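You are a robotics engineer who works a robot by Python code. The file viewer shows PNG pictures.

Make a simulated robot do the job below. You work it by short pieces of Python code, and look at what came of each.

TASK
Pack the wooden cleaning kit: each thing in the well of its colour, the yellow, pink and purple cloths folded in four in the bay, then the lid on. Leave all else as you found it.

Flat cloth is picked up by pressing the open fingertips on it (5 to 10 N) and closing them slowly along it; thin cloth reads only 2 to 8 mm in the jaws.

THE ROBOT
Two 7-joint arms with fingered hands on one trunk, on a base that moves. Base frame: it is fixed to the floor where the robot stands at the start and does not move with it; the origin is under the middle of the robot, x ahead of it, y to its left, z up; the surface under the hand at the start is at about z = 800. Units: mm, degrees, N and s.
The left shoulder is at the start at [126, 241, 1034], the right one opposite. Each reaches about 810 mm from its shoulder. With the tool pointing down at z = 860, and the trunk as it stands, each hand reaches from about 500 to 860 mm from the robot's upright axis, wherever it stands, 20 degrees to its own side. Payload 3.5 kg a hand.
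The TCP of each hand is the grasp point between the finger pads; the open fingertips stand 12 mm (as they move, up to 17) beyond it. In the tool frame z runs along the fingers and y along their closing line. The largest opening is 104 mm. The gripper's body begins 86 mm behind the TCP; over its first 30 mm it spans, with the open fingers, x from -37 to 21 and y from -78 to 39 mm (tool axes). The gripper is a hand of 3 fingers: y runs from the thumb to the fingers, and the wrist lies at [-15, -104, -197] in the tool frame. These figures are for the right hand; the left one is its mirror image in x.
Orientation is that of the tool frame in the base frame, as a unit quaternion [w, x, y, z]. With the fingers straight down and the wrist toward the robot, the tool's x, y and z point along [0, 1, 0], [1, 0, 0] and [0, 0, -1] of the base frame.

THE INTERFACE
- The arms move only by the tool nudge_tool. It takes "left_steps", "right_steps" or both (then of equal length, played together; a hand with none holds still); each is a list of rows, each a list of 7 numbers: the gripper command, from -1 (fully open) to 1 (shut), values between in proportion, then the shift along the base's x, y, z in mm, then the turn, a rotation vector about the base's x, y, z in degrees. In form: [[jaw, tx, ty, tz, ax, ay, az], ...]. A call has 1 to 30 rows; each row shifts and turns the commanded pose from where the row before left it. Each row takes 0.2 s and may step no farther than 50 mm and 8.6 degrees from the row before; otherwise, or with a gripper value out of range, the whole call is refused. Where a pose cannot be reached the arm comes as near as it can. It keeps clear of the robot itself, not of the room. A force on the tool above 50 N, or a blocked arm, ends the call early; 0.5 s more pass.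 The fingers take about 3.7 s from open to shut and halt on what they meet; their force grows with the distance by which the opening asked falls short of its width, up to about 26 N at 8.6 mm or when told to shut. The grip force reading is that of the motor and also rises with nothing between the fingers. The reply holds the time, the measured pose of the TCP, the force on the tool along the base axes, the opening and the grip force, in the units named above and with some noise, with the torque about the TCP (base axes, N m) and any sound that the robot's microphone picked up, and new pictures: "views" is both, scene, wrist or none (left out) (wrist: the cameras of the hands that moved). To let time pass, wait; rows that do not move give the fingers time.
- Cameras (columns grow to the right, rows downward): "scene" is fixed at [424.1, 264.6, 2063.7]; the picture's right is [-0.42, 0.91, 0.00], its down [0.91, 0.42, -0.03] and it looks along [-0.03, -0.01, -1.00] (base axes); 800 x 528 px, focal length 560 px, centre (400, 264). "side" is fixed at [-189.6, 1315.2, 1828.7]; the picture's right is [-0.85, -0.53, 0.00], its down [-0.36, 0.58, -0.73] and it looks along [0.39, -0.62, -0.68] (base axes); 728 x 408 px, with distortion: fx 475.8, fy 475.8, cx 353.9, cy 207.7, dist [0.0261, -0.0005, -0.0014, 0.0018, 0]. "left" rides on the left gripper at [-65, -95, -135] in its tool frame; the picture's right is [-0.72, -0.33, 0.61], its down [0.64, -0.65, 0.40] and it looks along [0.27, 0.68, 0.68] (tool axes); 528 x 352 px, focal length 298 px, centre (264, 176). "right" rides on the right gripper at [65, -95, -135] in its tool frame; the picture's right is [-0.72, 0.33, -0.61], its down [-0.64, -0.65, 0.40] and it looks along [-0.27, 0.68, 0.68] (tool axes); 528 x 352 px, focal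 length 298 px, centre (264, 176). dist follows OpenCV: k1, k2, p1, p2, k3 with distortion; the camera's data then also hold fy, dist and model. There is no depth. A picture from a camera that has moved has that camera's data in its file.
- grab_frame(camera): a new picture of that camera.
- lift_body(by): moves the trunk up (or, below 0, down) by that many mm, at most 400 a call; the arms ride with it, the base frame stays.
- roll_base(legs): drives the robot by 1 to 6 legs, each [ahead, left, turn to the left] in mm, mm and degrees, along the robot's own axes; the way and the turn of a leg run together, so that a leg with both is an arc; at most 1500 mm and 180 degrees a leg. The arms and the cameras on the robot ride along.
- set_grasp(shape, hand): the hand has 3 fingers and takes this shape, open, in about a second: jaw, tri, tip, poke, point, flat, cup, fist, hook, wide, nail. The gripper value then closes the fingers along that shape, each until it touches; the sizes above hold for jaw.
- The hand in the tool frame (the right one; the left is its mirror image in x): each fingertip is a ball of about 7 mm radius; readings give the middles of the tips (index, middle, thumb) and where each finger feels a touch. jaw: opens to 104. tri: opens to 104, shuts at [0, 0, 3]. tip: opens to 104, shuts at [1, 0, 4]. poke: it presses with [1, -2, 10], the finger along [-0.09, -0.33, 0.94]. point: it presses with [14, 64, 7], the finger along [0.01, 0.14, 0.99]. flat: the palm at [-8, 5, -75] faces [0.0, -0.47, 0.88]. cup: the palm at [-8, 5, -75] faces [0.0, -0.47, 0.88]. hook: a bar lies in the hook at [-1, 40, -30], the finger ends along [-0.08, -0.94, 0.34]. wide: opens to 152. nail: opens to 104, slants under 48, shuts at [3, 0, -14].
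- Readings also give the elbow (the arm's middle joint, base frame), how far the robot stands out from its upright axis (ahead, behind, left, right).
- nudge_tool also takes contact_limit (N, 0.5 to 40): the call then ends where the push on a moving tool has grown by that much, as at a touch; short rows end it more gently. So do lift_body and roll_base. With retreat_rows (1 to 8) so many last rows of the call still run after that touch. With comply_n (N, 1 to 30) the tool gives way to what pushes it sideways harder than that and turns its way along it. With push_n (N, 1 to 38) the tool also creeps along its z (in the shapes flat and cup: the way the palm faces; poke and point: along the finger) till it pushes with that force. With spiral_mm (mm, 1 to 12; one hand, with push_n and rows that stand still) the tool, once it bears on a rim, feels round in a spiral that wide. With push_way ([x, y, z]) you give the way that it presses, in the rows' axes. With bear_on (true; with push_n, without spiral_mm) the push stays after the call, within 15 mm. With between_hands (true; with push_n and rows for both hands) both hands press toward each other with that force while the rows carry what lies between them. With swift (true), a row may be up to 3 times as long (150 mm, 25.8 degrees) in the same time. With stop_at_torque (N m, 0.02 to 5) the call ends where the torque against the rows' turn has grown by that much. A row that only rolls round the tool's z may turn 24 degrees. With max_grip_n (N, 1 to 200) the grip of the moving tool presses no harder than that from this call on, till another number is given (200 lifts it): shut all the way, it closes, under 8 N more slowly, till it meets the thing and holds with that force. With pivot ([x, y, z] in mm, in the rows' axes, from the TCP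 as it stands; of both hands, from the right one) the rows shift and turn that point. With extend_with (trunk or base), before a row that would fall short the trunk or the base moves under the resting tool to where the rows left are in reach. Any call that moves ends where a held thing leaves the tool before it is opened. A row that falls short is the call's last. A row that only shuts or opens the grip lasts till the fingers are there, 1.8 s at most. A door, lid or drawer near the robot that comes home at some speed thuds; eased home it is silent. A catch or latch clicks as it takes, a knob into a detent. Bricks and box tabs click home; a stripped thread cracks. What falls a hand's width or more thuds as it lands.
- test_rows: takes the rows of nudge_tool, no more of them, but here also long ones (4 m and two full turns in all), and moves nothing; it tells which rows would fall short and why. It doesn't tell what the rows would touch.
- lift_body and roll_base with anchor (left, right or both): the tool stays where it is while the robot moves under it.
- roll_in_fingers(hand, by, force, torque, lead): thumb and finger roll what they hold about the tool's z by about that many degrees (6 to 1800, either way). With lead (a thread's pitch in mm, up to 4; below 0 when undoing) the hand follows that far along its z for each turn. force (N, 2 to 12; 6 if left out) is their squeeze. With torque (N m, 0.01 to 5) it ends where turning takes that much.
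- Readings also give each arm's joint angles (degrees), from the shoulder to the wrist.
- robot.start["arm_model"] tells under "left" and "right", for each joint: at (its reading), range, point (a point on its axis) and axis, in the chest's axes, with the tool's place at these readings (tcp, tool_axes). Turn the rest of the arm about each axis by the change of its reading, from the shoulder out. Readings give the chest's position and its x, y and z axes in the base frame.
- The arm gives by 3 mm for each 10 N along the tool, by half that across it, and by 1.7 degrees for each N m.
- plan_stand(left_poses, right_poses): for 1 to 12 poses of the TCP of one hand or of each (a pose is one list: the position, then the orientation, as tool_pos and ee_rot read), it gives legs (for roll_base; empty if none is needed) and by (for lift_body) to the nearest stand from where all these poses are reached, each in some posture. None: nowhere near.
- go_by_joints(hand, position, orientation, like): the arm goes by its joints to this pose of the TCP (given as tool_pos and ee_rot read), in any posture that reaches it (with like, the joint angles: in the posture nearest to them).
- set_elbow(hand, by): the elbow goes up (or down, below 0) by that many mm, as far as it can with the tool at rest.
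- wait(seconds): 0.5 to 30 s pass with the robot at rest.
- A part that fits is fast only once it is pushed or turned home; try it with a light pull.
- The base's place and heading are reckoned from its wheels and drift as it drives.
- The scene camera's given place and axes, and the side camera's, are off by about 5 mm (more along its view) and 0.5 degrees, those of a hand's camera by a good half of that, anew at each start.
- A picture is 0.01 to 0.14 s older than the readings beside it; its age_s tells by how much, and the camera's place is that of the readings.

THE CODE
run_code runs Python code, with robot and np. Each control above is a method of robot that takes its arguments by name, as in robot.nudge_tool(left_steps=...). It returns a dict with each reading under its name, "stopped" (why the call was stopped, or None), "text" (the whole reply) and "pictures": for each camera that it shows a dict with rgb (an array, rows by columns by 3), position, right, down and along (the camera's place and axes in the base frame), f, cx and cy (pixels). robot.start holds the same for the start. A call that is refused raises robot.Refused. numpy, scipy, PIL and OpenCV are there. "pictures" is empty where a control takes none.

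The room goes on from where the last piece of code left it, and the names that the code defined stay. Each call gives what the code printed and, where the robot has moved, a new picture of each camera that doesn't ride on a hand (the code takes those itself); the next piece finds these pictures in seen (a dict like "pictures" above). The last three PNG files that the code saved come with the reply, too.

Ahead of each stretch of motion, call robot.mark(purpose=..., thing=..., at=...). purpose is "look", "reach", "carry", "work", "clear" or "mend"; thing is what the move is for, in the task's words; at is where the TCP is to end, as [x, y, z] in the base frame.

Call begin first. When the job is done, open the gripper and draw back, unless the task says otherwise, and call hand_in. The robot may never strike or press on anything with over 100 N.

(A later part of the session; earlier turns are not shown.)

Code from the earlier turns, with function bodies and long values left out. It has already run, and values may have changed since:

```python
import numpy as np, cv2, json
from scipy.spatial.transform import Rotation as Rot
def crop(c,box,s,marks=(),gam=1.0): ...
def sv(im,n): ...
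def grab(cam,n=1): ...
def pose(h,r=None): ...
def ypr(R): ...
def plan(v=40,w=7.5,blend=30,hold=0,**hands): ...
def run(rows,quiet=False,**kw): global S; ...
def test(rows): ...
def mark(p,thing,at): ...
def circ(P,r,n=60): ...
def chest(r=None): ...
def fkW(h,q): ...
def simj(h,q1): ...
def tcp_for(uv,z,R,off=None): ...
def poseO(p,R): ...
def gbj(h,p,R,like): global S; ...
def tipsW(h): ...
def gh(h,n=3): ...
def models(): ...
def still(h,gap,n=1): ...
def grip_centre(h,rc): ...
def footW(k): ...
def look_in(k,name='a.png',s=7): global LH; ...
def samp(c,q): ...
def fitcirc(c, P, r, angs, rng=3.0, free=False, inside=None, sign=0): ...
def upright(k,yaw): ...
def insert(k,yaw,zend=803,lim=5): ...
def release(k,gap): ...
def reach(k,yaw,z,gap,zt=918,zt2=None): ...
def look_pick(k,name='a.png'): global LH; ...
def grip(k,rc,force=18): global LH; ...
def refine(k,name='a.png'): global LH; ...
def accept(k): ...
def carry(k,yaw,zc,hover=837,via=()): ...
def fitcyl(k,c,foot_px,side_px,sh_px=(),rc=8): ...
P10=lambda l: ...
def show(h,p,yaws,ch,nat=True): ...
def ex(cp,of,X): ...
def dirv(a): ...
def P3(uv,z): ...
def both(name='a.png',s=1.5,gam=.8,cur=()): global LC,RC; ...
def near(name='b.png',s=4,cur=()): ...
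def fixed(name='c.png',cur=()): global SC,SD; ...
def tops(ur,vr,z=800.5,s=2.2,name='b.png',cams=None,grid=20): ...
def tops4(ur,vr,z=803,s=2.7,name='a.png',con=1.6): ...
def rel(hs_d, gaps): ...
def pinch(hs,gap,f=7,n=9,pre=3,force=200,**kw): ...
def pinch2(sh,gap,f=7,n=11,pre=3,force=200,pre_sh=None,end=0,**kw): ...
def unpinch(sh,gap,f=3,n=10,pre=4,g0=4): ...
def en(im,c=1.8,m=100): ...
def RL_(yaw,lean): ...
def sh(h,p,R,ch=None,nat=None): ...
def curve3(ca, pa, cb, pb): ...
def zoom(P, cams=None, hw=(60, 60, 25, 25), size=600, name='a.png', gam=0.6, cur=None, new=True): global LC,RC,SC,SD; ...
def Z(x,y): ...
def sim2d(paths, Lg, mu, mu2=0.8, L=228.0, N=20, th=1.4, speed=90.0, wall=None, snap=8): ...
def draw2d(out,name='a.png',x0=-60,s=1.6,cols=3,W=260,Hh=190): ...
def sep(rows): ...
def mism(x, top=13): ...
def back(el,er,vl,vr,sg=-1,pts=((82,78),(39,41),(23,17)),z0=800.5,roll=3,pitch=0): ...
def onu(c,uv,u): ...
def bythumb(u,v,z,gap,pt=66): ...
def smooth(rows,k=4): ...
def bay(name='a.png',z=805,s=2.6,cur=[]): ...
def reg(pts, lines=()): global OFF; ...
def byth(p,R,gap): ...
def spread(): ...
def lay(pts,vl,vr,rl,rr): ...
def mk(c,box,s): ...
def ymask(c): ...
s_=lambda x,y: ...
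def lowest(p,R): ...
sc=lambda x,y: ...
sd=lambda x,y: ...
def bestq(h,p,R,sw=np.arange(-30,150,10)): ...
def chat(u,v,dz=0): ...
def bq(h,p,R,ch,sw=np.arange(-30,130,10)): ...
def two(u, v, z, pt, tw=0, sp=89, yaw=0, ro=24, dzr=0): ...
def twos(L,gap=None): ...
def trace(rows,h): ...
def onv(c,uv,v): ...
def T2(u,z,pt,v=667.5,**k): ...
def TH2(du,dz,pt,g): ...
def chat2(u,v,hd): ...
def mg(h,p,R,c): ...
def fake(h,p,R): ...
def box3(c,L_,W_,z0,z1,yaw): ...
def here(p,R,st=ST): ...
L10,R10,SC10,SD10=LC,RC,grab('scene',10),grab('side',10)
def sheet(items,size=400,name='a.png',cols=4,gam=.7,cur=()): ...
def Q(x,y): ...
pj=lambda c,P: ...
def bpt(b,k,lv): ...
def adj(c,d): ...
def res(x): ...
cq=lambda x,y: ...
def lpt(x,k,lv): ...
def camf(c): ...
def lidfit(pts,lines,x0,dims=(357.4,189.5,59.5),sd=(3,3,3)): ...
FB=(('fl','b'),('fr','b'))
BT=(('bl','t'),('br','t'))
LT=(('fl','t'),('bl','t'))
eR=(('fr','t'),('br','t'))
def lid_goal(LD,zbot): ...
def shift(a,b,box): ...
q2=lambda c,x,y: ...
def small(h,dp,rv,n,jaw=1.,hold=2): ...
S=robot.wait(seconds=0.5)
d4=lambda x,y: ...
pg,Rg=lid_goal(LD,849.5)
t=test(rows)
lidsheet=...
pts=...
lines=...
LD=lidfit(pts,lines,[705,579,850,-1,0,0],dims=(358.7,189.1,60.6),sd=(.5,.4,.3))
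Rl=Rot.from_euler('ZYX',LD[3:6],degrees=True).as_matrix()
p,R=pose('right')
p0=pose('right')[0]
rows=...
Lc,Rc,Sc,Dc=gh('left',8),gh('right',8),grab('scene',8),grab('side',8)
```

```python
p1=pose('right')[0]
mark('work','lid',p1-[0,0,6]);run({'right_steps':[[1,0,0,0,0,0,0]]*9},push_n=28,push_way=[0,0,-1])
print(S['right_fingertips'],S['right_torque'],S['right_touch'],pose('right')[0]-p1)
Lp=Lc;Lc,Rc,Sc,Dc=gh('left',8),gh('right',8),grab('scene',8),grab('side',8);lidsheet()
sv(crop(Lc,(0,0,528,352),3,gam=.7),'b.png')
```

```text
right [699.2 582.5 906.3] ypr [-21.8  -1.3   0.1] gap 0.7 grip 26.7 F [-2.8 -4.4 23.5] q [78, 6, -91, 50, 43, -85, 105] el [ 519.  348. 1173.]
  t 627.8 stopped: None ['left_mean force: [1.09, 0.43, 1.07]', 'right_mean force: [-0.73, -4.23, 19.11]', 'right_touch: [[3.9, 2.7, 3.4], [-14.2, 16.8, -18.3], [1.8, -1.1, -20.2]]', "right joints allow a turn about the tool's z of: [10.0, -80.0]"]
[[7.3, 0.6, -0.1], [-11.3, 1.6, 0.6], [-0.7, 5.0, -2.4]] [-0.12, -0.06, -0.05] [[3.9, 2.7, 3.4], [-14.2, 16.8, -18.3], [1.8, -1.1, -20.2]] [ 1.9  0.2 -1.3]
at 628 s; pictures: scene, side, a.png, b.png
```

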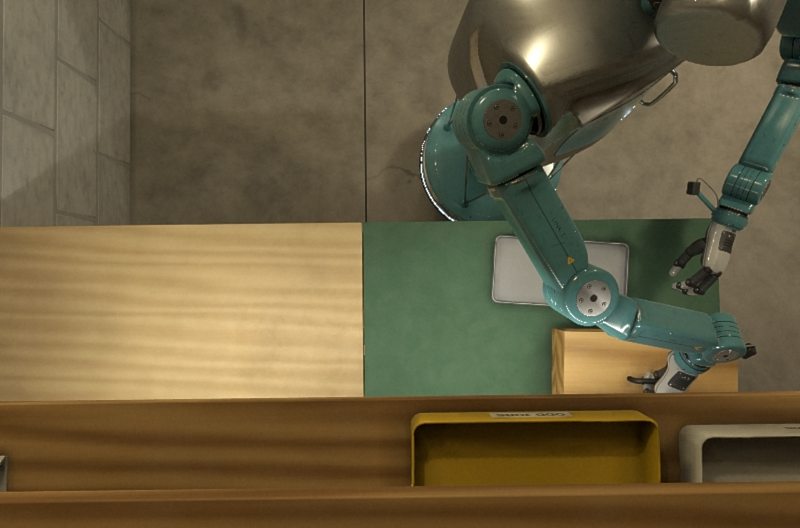

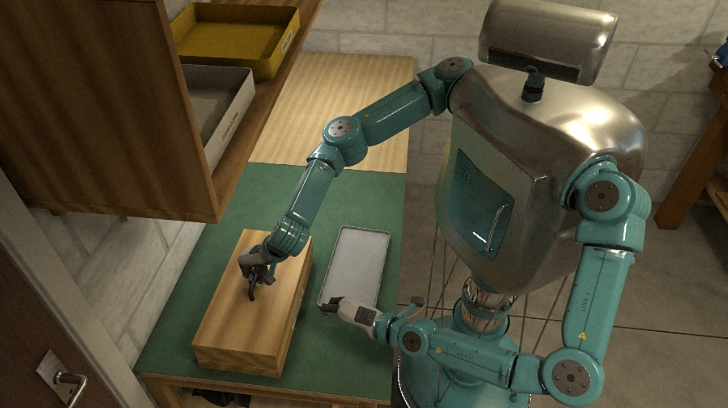

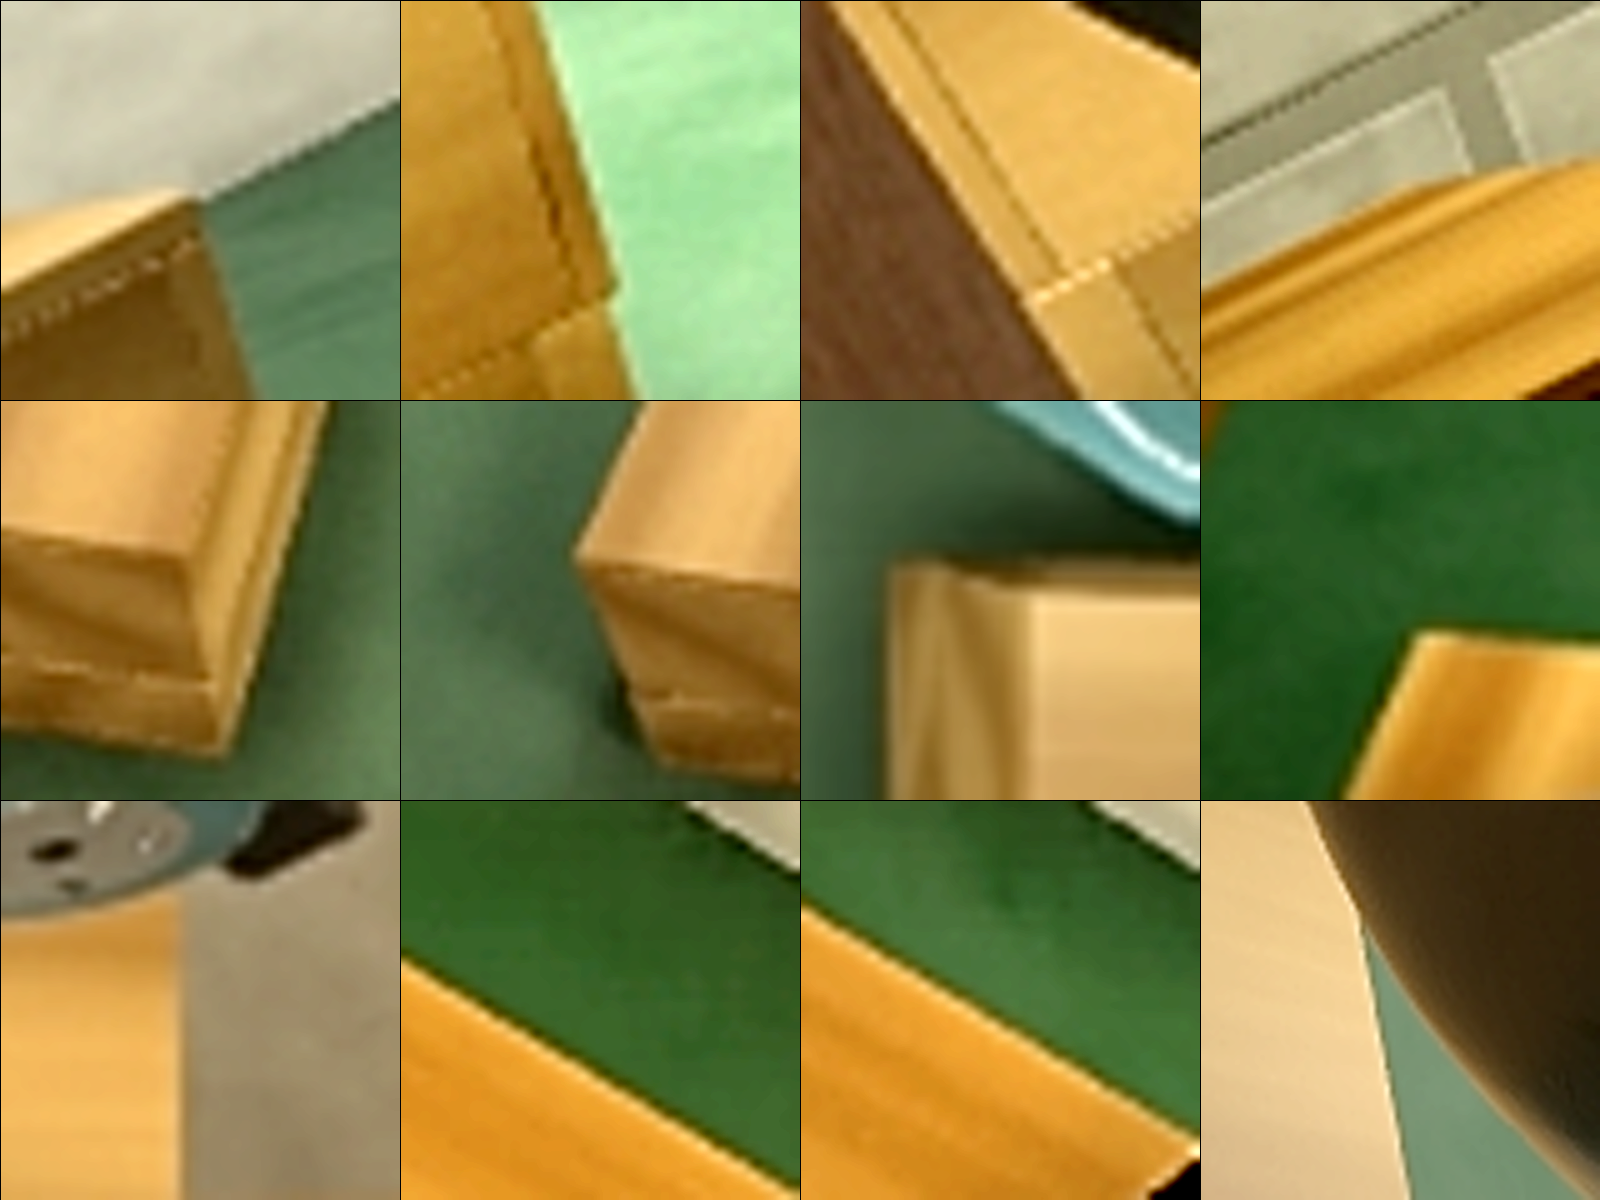

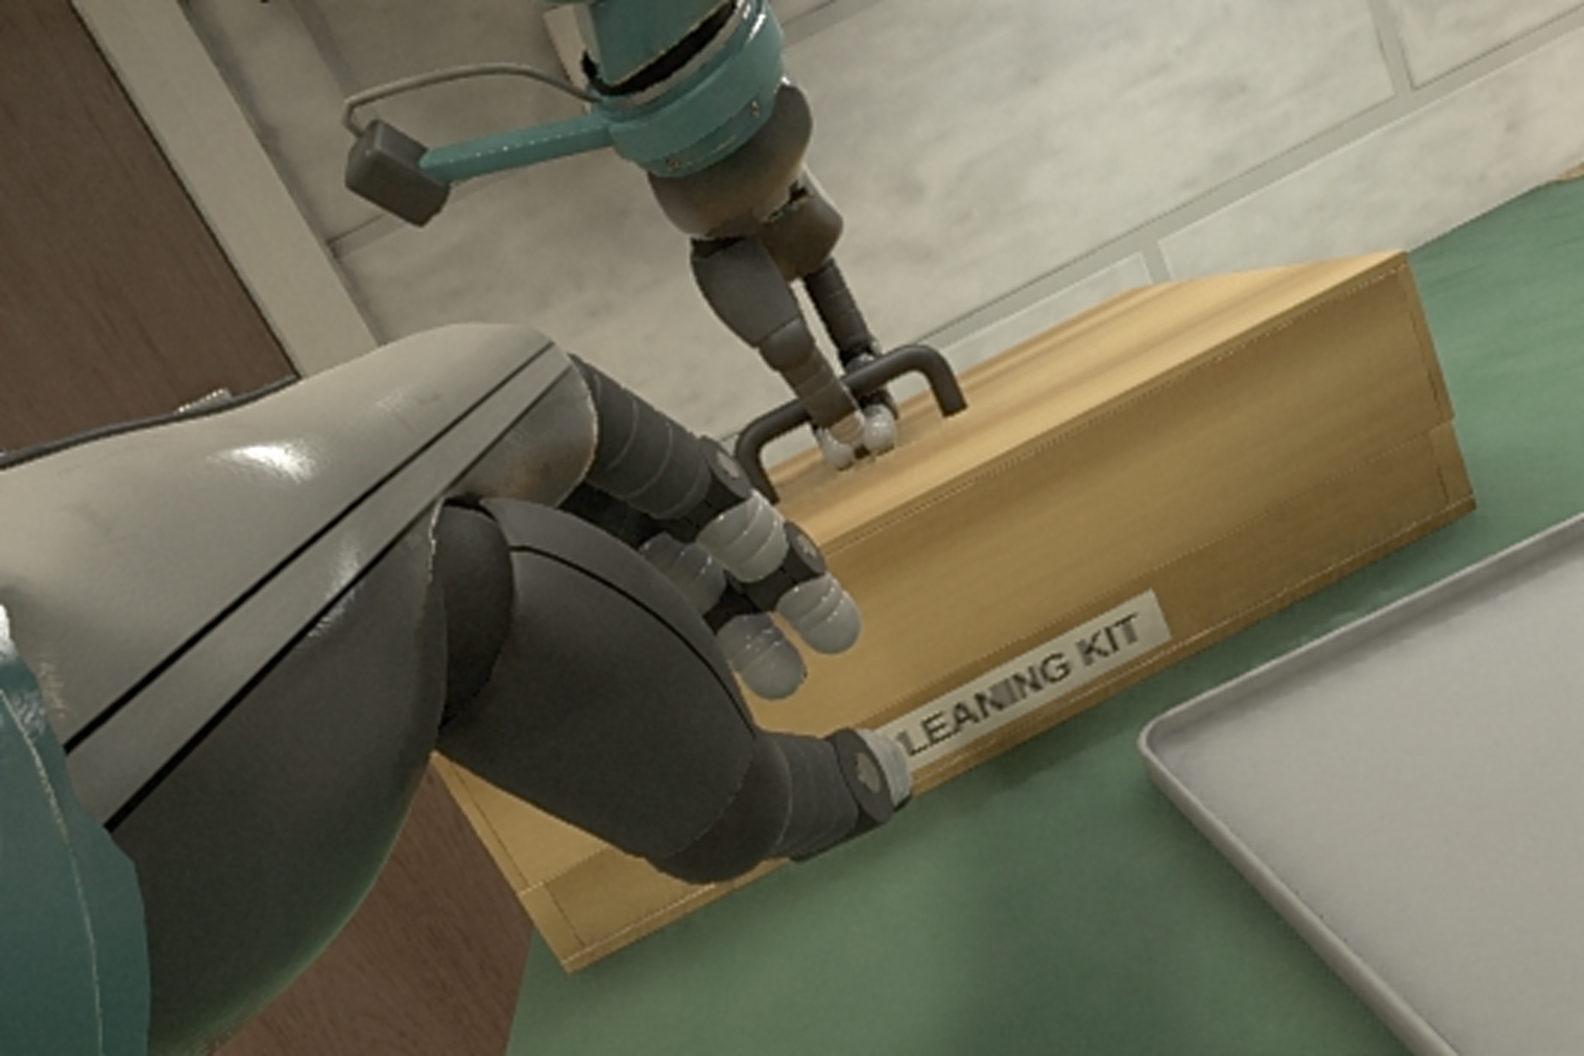

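```python
mark('work','lid',p1+[0,0,3])
run(small('right',[0,0,6],[0,0,0],3,hold=2));print(S['right_mean force'],S['right_touch'],pose('right')[0]-p1)
```

```text
right [698.9 582.6 906.6] ypr [-21.8  -1.6  -0.1] gap 0.4 grip 26.3 F [-1.3 -2.7 13.7] q [78, 7, -91, 51, 44, -85, 105] el [ 520.  347. 1173.]
  t 628.9 stopped: None ['left_mean force: [1.15, 0.49, 1.08]', 'right_mean force: [0.0, -2.99, 14.12]', 'right_touch: [[8.1, 8.7, -17.5], [-13.2, 15.8, -17.9], [2.4, -0.1, -19.8]]', "right joints allow a turn about the tool's z of: [10.0, -80.0]"]
[0.0, -2.99, 14.12] [[8.1, 8.7, -17.5], [-13.2, 15.8, -17.9], [2.4, -0.1, -19.8]] [ 1.6  0.2 -1. ]
at 629 s; pictures: scene, side
```

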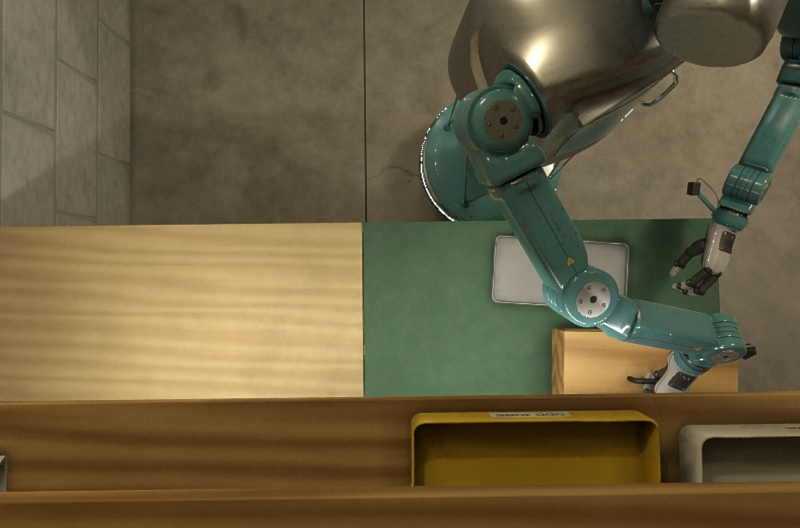

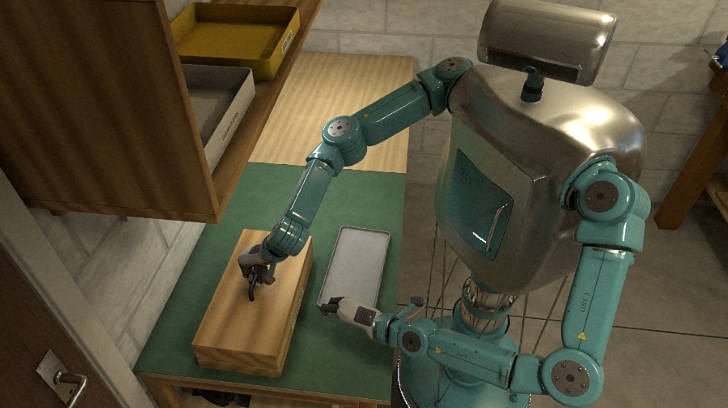

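```python
run(small('right',[0,0,14],[0,0,0],6,hold=3));print(S['right_mean force'],S['right_touch'],pose('right')[0]-p1)
Lc,Rc,Sc,Dc=gh('left',8),gh('right',8),grab('scene',8),grab('side',8);lidsheet()
```

```text
right [697.5 582.4 911.7] ypr [-21.7  -2.   -0.4] gap 0.4 grip 26.3 F [ 0.1 -0.  -4. ] q [78, 7, -90, 53, 44, -87, 105] el [ 523.  344. 1176.]
  t 630.8 stopped: None ['left_mean force: [1.13, 0.25, 1.39]', 'right_mean force: [0.09, 0.3, -3.77]', 'right_touch: [[7.6, 10.2, -17.1], [-12.7, 16.9, -16.7], [2.0, -0.5, -20.0]]', "right joints allow a turn about the tool's z of: [20.0, -130.0]"]
[0.09, 0.3, -3.77] [[7.6, 10.2, -17.1], [-12.7, 16.9, -16.7], [2.0, -0.5, -20.0]] [0.1 0.  4.1]
at 631 s; pictures: scene, side, a.png
```

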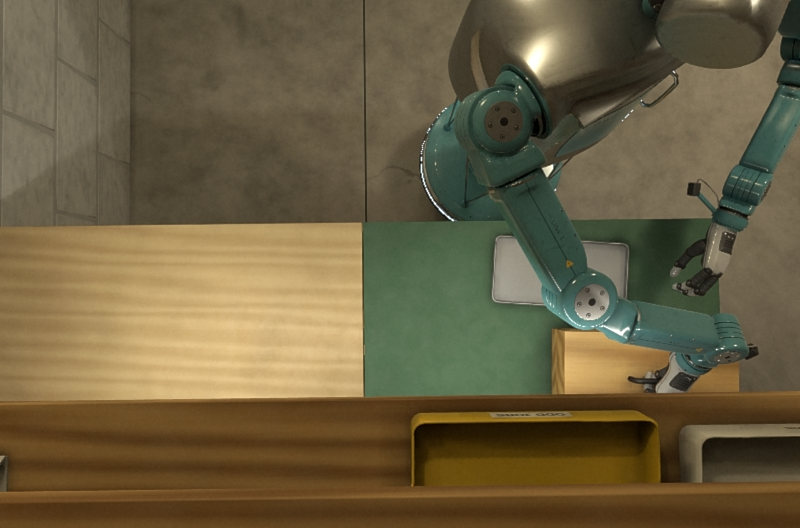

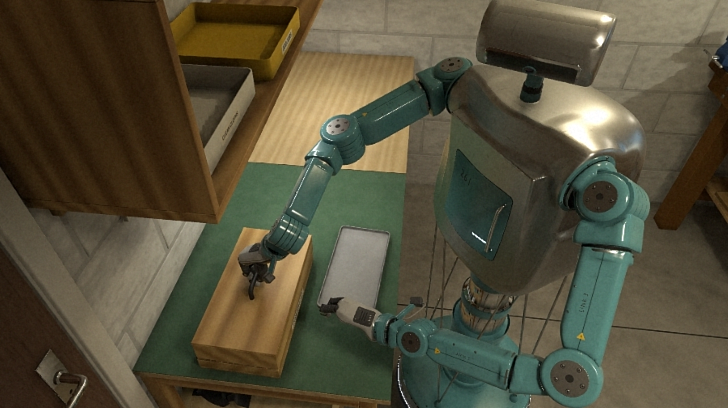

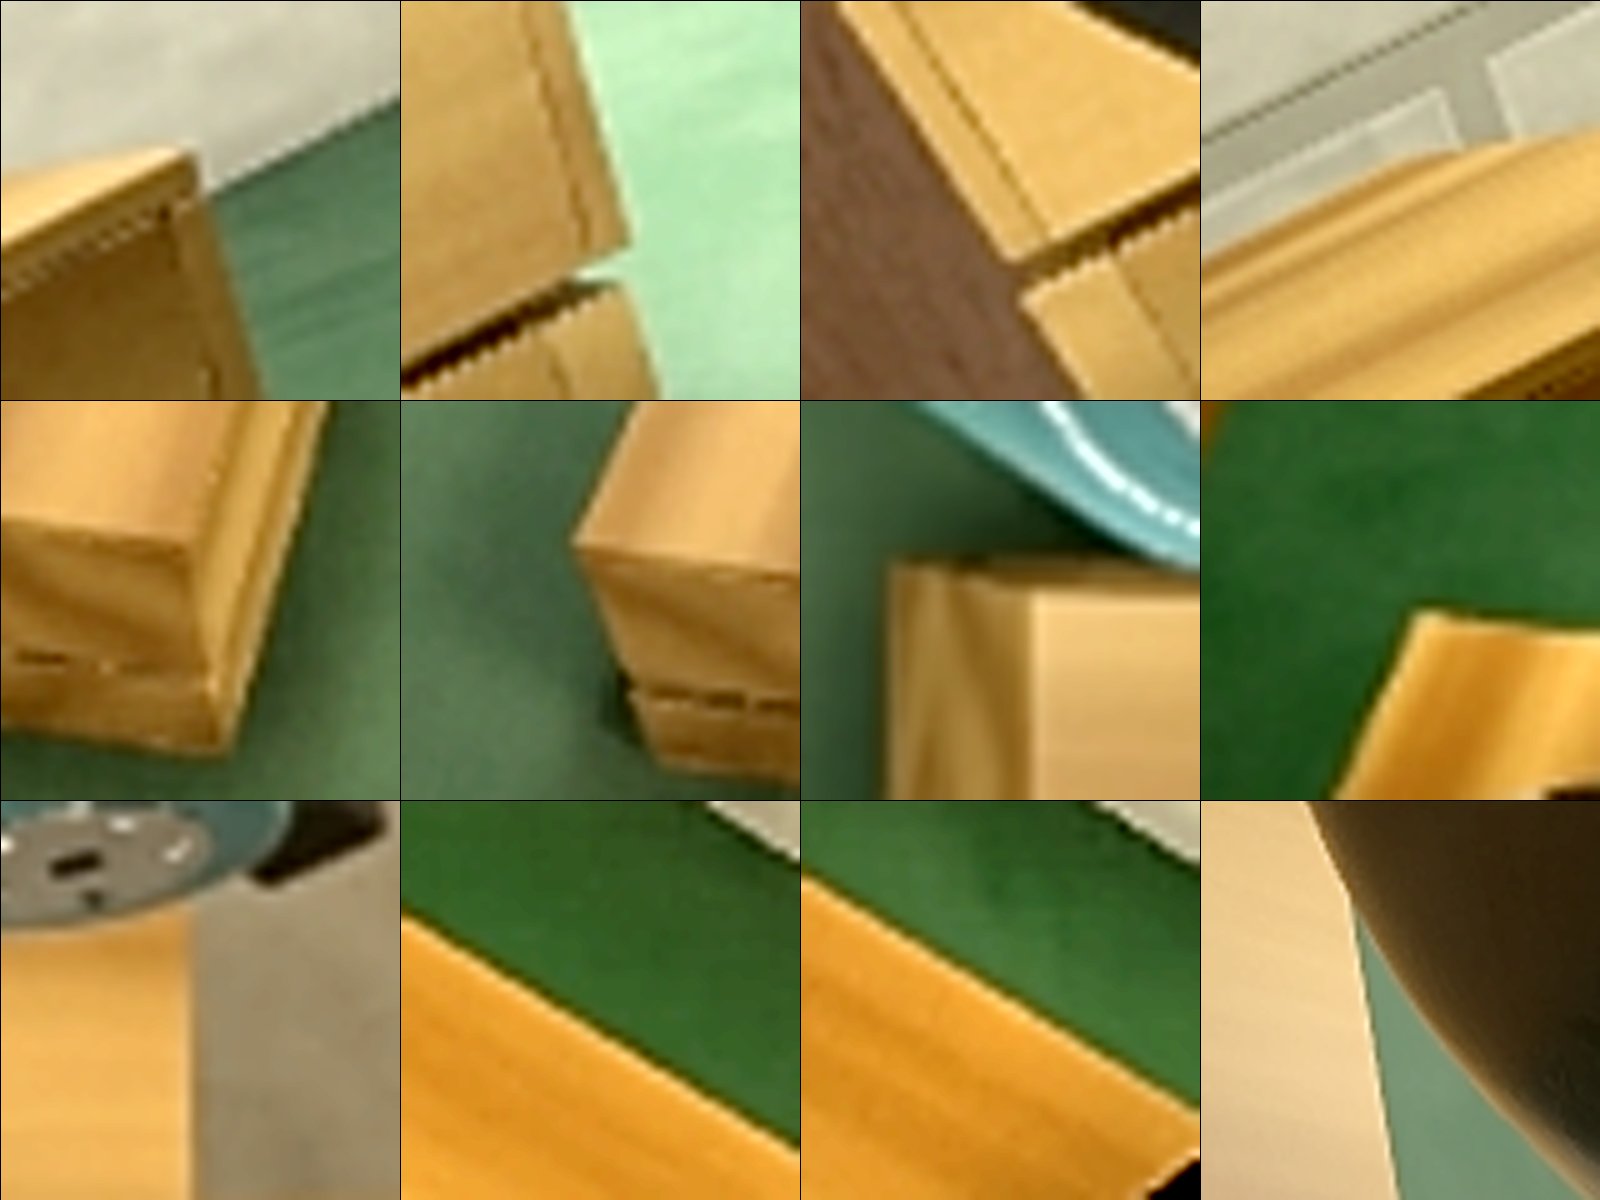

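```python
mark('mend','lid',[696.8,583.1,925])
run(small('right',[-.7,.7,13.5],[0,0,0],6,hold=3));print(S['right_mean force'],S['right_touch'])
LD[2]=853;Lc,Rc,Sc,Dc=gh('left',8),gh('right',8),grab('scene',8),grab('side',8);lidsheet()
```

```text
right [696.4 583.6 925.5] ypr [-21.7  -2.   -0.4] gap 0.4 grip 25.7 F [ 0.1  0.3 -4. ] q [79, 8, -90, 55, 44, -88, 105] el [ 525.  342. 1182.]
  t 632.7 stopped: None ['left_mean force: [1.13, 0.25, 1.37]', 'right_mean force: [0.0, 0.17, -4.06]', 'right_touch: [[7.7, 9.9, -17.3], [-12.8, 17.5, -17.0], [1.6, 0.2, -20.5]]', "right joints allow a turn about the tool's z of: [20.0, -130.0]"]
[0.0, 0.17, -4.06] [[7.7, 9.9, -17.3], [-12.8, 17.5, -17.0], [1.6, 0.2, -20.5]]
at 633 s; pictures: scene, side, a.png
```

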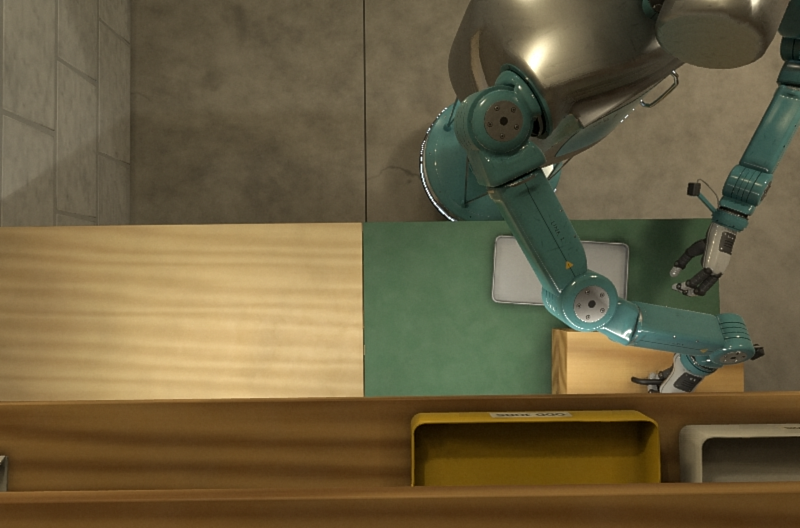

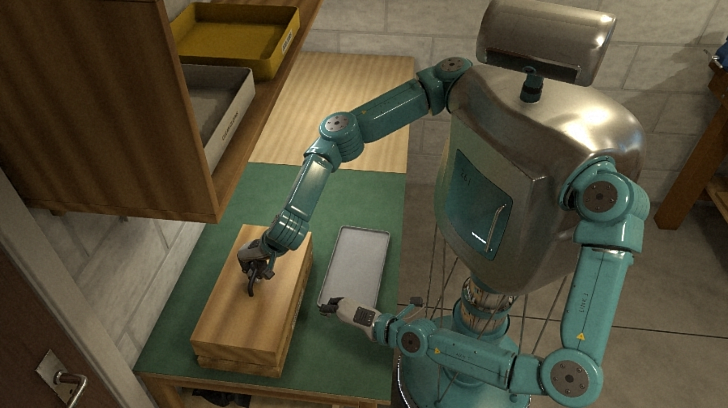

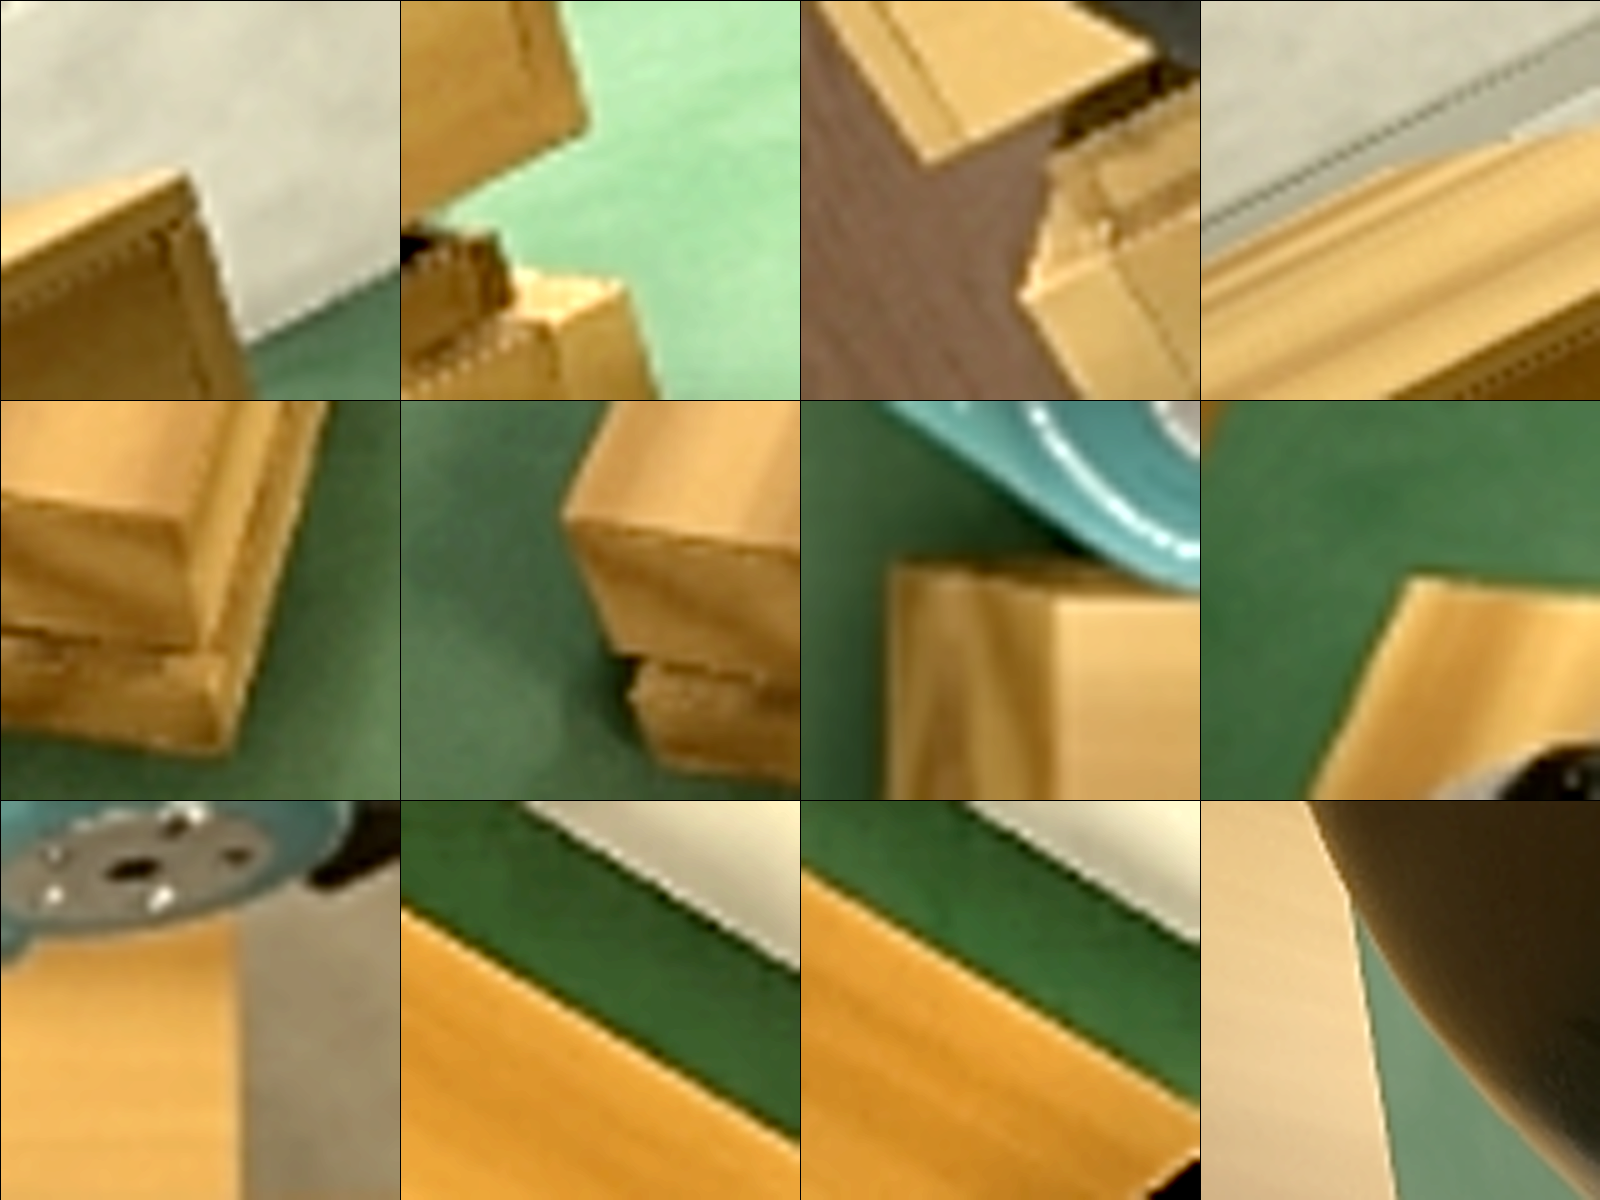

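```python
pts=[(Q(187,168),'fr','t'),(Q(592,128),'fr','b'),(Q(927,166),'fl','b'),(Q(179,517),'fl','t'),(Q(563,517),'bl','t'),(Q(1409,577),'br','t'),(Q(1056,599),'fr','t')]
lines=[(Q(551,2),('fr','b'),('fr','t')),(Q(815,2),('fl','b'),('fl','t')),(Q(1210,256),*BT),(Q(1590,124),*eR),(Q(405,907),*BT),(Q(795,1139),*BT),(Q(805,868),*BT),(Q(1195,1107),*BT),(Q(1353,920),*eR),(Q(1395,1192),*eR),(Q(405,221),*FB),(Q(1150,53),*FB),(Q(239,950),*LT),(Q(241,1180),*LT),(Q(1060,780),*eR)]
LD=lidfit(pts,lines,[705,579,853,-1,0,0],dims=(358.7,189.1,60.6),sd=(.5,.4,.3))
sv(crop(Lc,(260,100,500,260),6,gam=.45),'a.png')
```

```text
pos [704.4 579.3 854.2] ypr ['-1.33', '-1.02', '0.00'] dims [358.8 188.9  60.8] sd ['0.34', '0.19', '0.31', '0.12', '0.17', '0.07', '0.36', '0.35', '0.25']
[0.5, 0.3, -0.0, -0.2, 0.1, -0.1, 0.3, 0.4, -0.2, 0.1, -0.3, 0.1, 0.8, 0.5, -0.4, -0.4, -0.1, 0.3, 0.1, -0.1, -0.2, 0.2, -0.1, -0.1, 0.0, 0.1, 0.2, 0.5, 0.5, 0.1, -0.2, 0.2, -0.0, -0.1, 0.3, -0.4, -0.0, -0.0]
fl [-0.4  0.6 16.8]  fr [-0.4 -0.8 16.8]  bl [-1.   0.6 20.2]  br [-1.  -0.7 20.2]
at 633 s; pictures: a.png
```

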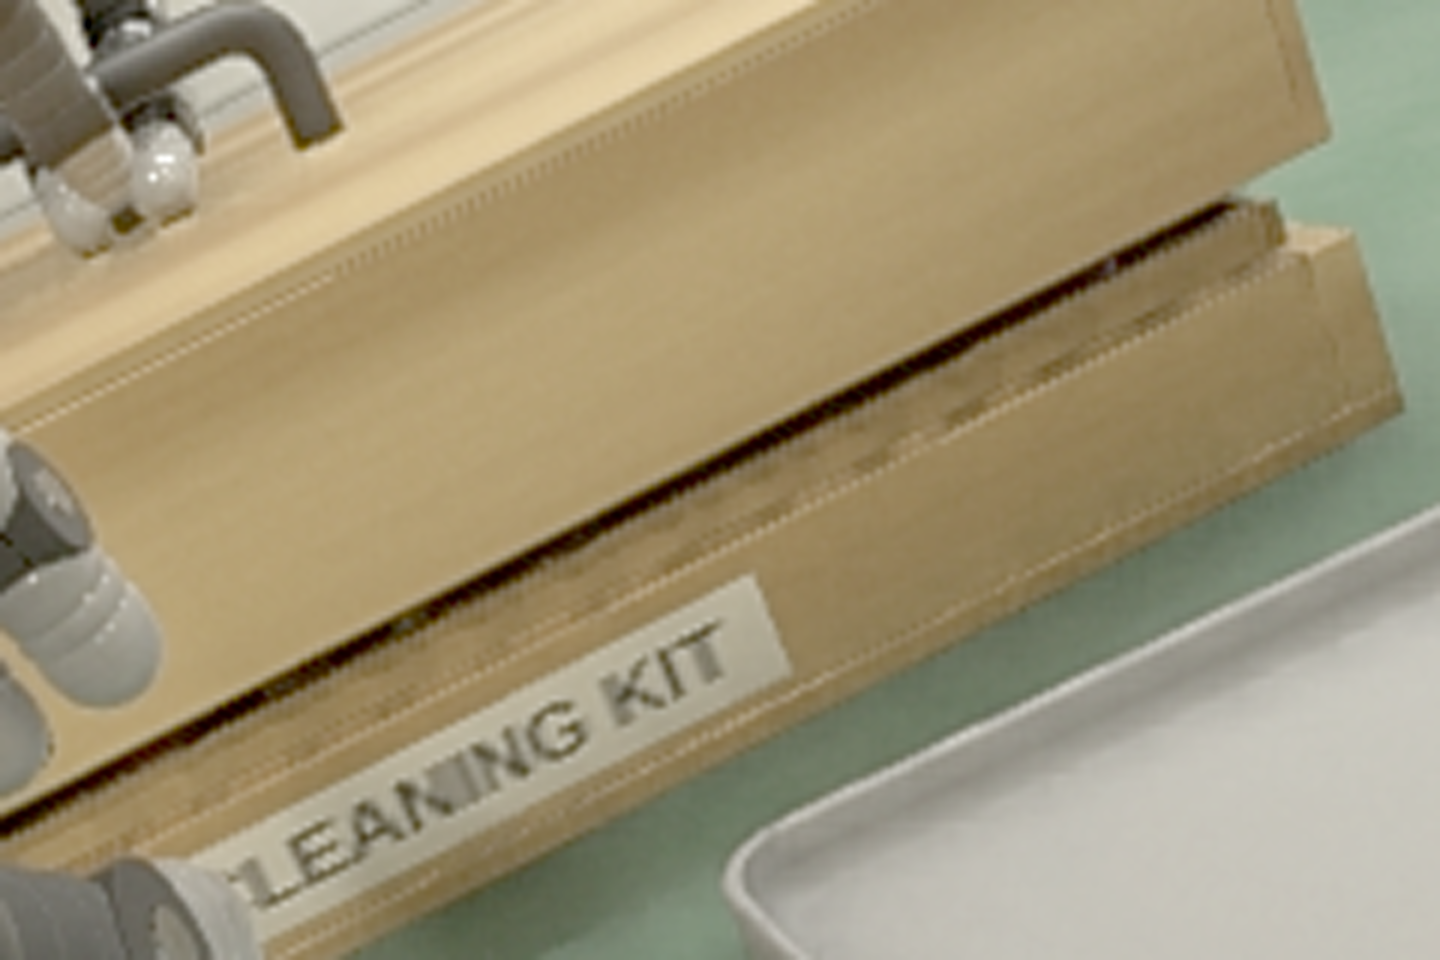

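```python
pH=pose('right')[0].copy()
mark('mend','lid',pH+[0,0,55])
rows=smooth(plan(right=[(pH+[0,0,55],pose('right')[1])],v=10,hold=2),3);run(rows);print(S['right_mean force'],S['right_touch'])
Lc,Rc,Sc,Dc=gh('left',10),gh('right',4),grab('scene',8),grab('side',12)
sv(np.vstack([crop(L10,(235,105,500,250),5,gam=.6),crop(Lc,(235,105,500,250),5,gam=.42)]),'a.png')
sv(np.hstack([crop(SD10,(190,310,300,385),7,gam=.6),crop(Dc,(190,310,300,385),7,gam=.45)]),'b.png')
```

```text
right [696.9 583.5 980.3] ypr [-21.7  -2.   -0.4] gap 0.4 grip 25.6 F [ 0.   0.4 -3.9] q [84, 10, -86, 60, 46, -95, 104] el [ 536.  336. 1206.]
  t 635.1 stopped: None ['left_mean force: [1.16, 0.25, 1.29]', 'right_mean force: [-0.16, 0.7, -4.0]', 'right_touch: [[7.3, 9.6, -17.6], [-13.4, 17.2, -16.6], [1.9, 0.0, -20.5]]', "right joints allow a turn about the tool's z of: [30.0, -130.0]"]
[-0.16, 0.7, -4.0] [[7.3, 9.6, -17.6], [-13.4, 17.2, -16.6], [1.9, 0.0, -20.5]]
at 635 s; pictures: scene, side, a.png, b.png
```

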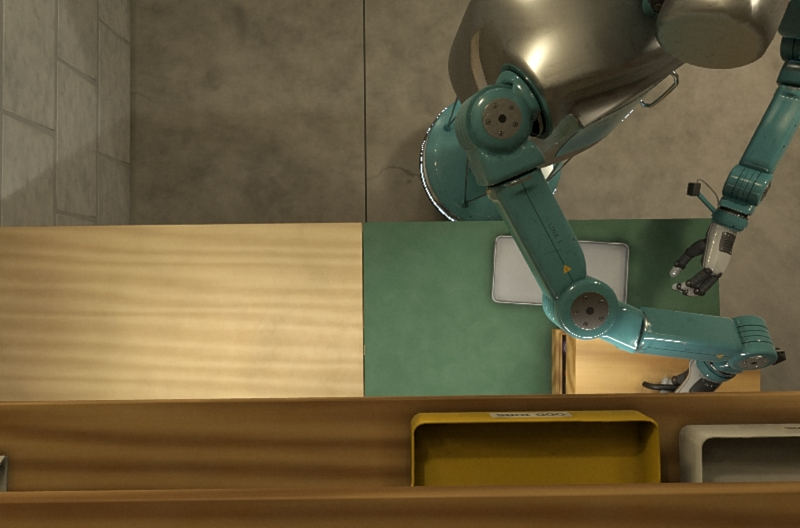

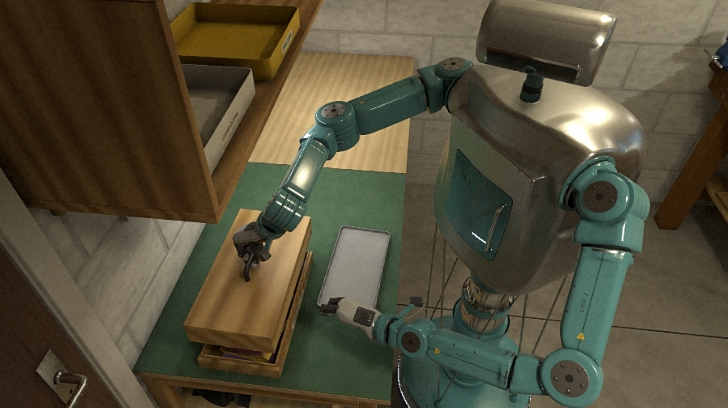

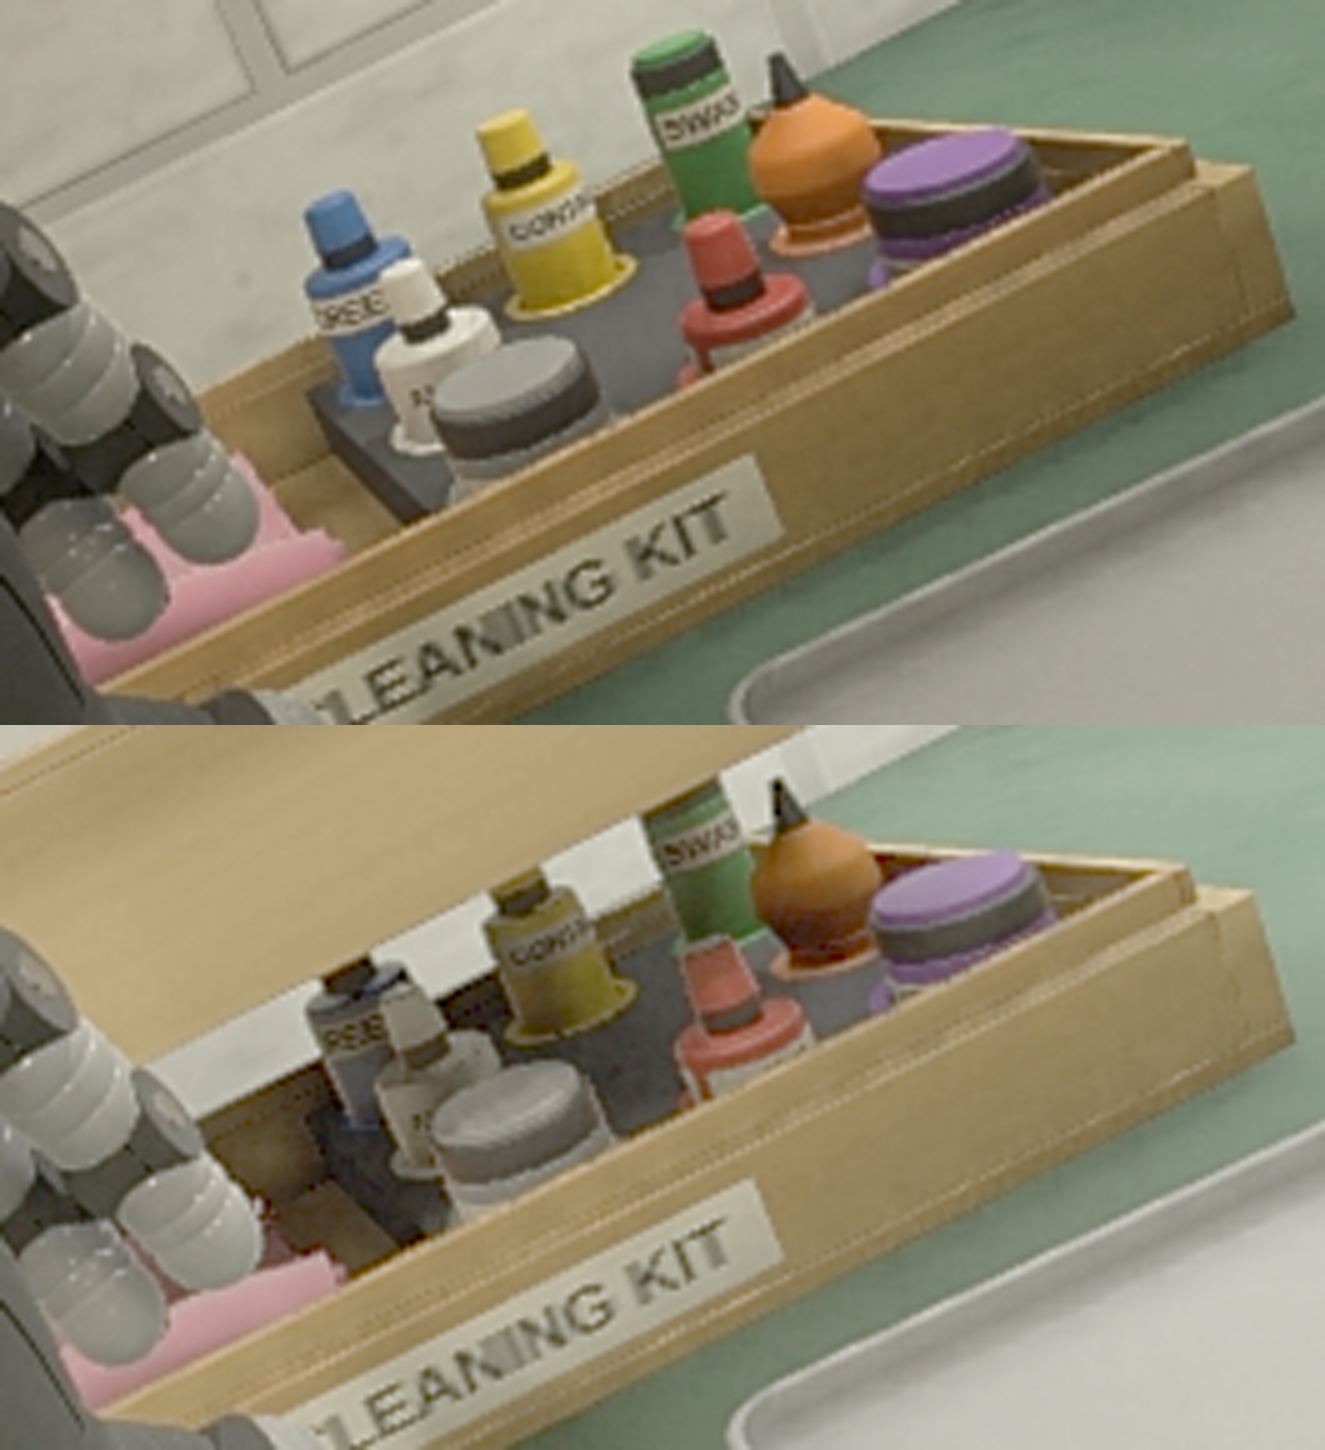

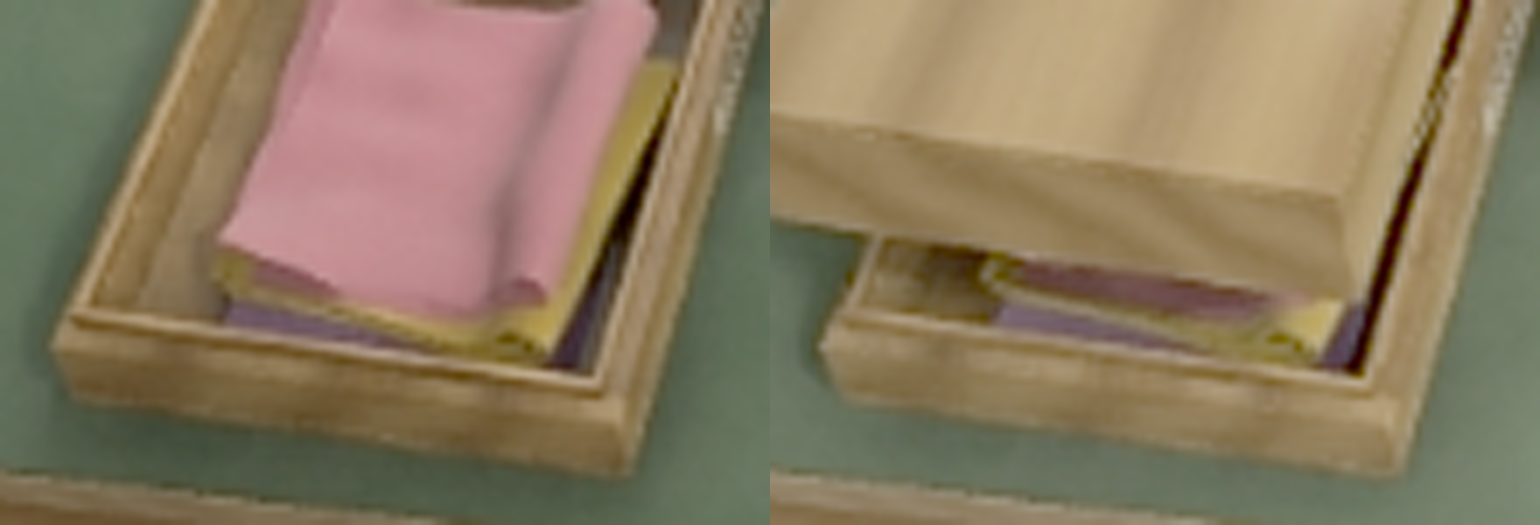

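```python
p=pose('right')[0];pg=np.array([696.9,583.6,921.5])
mark('carry','lid',pg)
rows=smooth(plan(right=[(pg,pose('right')[1])],v=10,hold=2),3);run(rows);print(S['right_mean force'],S['right_touch'])
LD[2]=850;Lc,Rc,Sc,Dc=gh('left',8),gh('right',8),grab('scene',8),grab('side',8);lidsheet()
```

```text
right [696.9 583.3 921.8] ypr [-21.7  -2.   -0.4] gap 0.4 grip 26.2 F [ 0.2  0.1 -3.3] q [79, 8, -89, 54, 44, -88, 105] el [ 524.  343. 1179.]
  t 637.5 stopped: None ['left_mean force: [1.09, 0.13, 1.36]', 'right_mean force: [0.08, 0.09, -3.21]', 'right_touch: [[6.2, 9.8, -17.0], [-14.1, 16.5, -17.0], [2.4, 0.2, -19.6]]', "right joints allow a turn about the tool's z of: [20.0, -130.0]"]
[0.08, 0.09, -3.21] [[6.2, 9.8, -17.0], [-14.1, 16.5, -17.0], [2.4, 0.2, -19.6]]
at 638 s; pictures: scene, side, a.png
```

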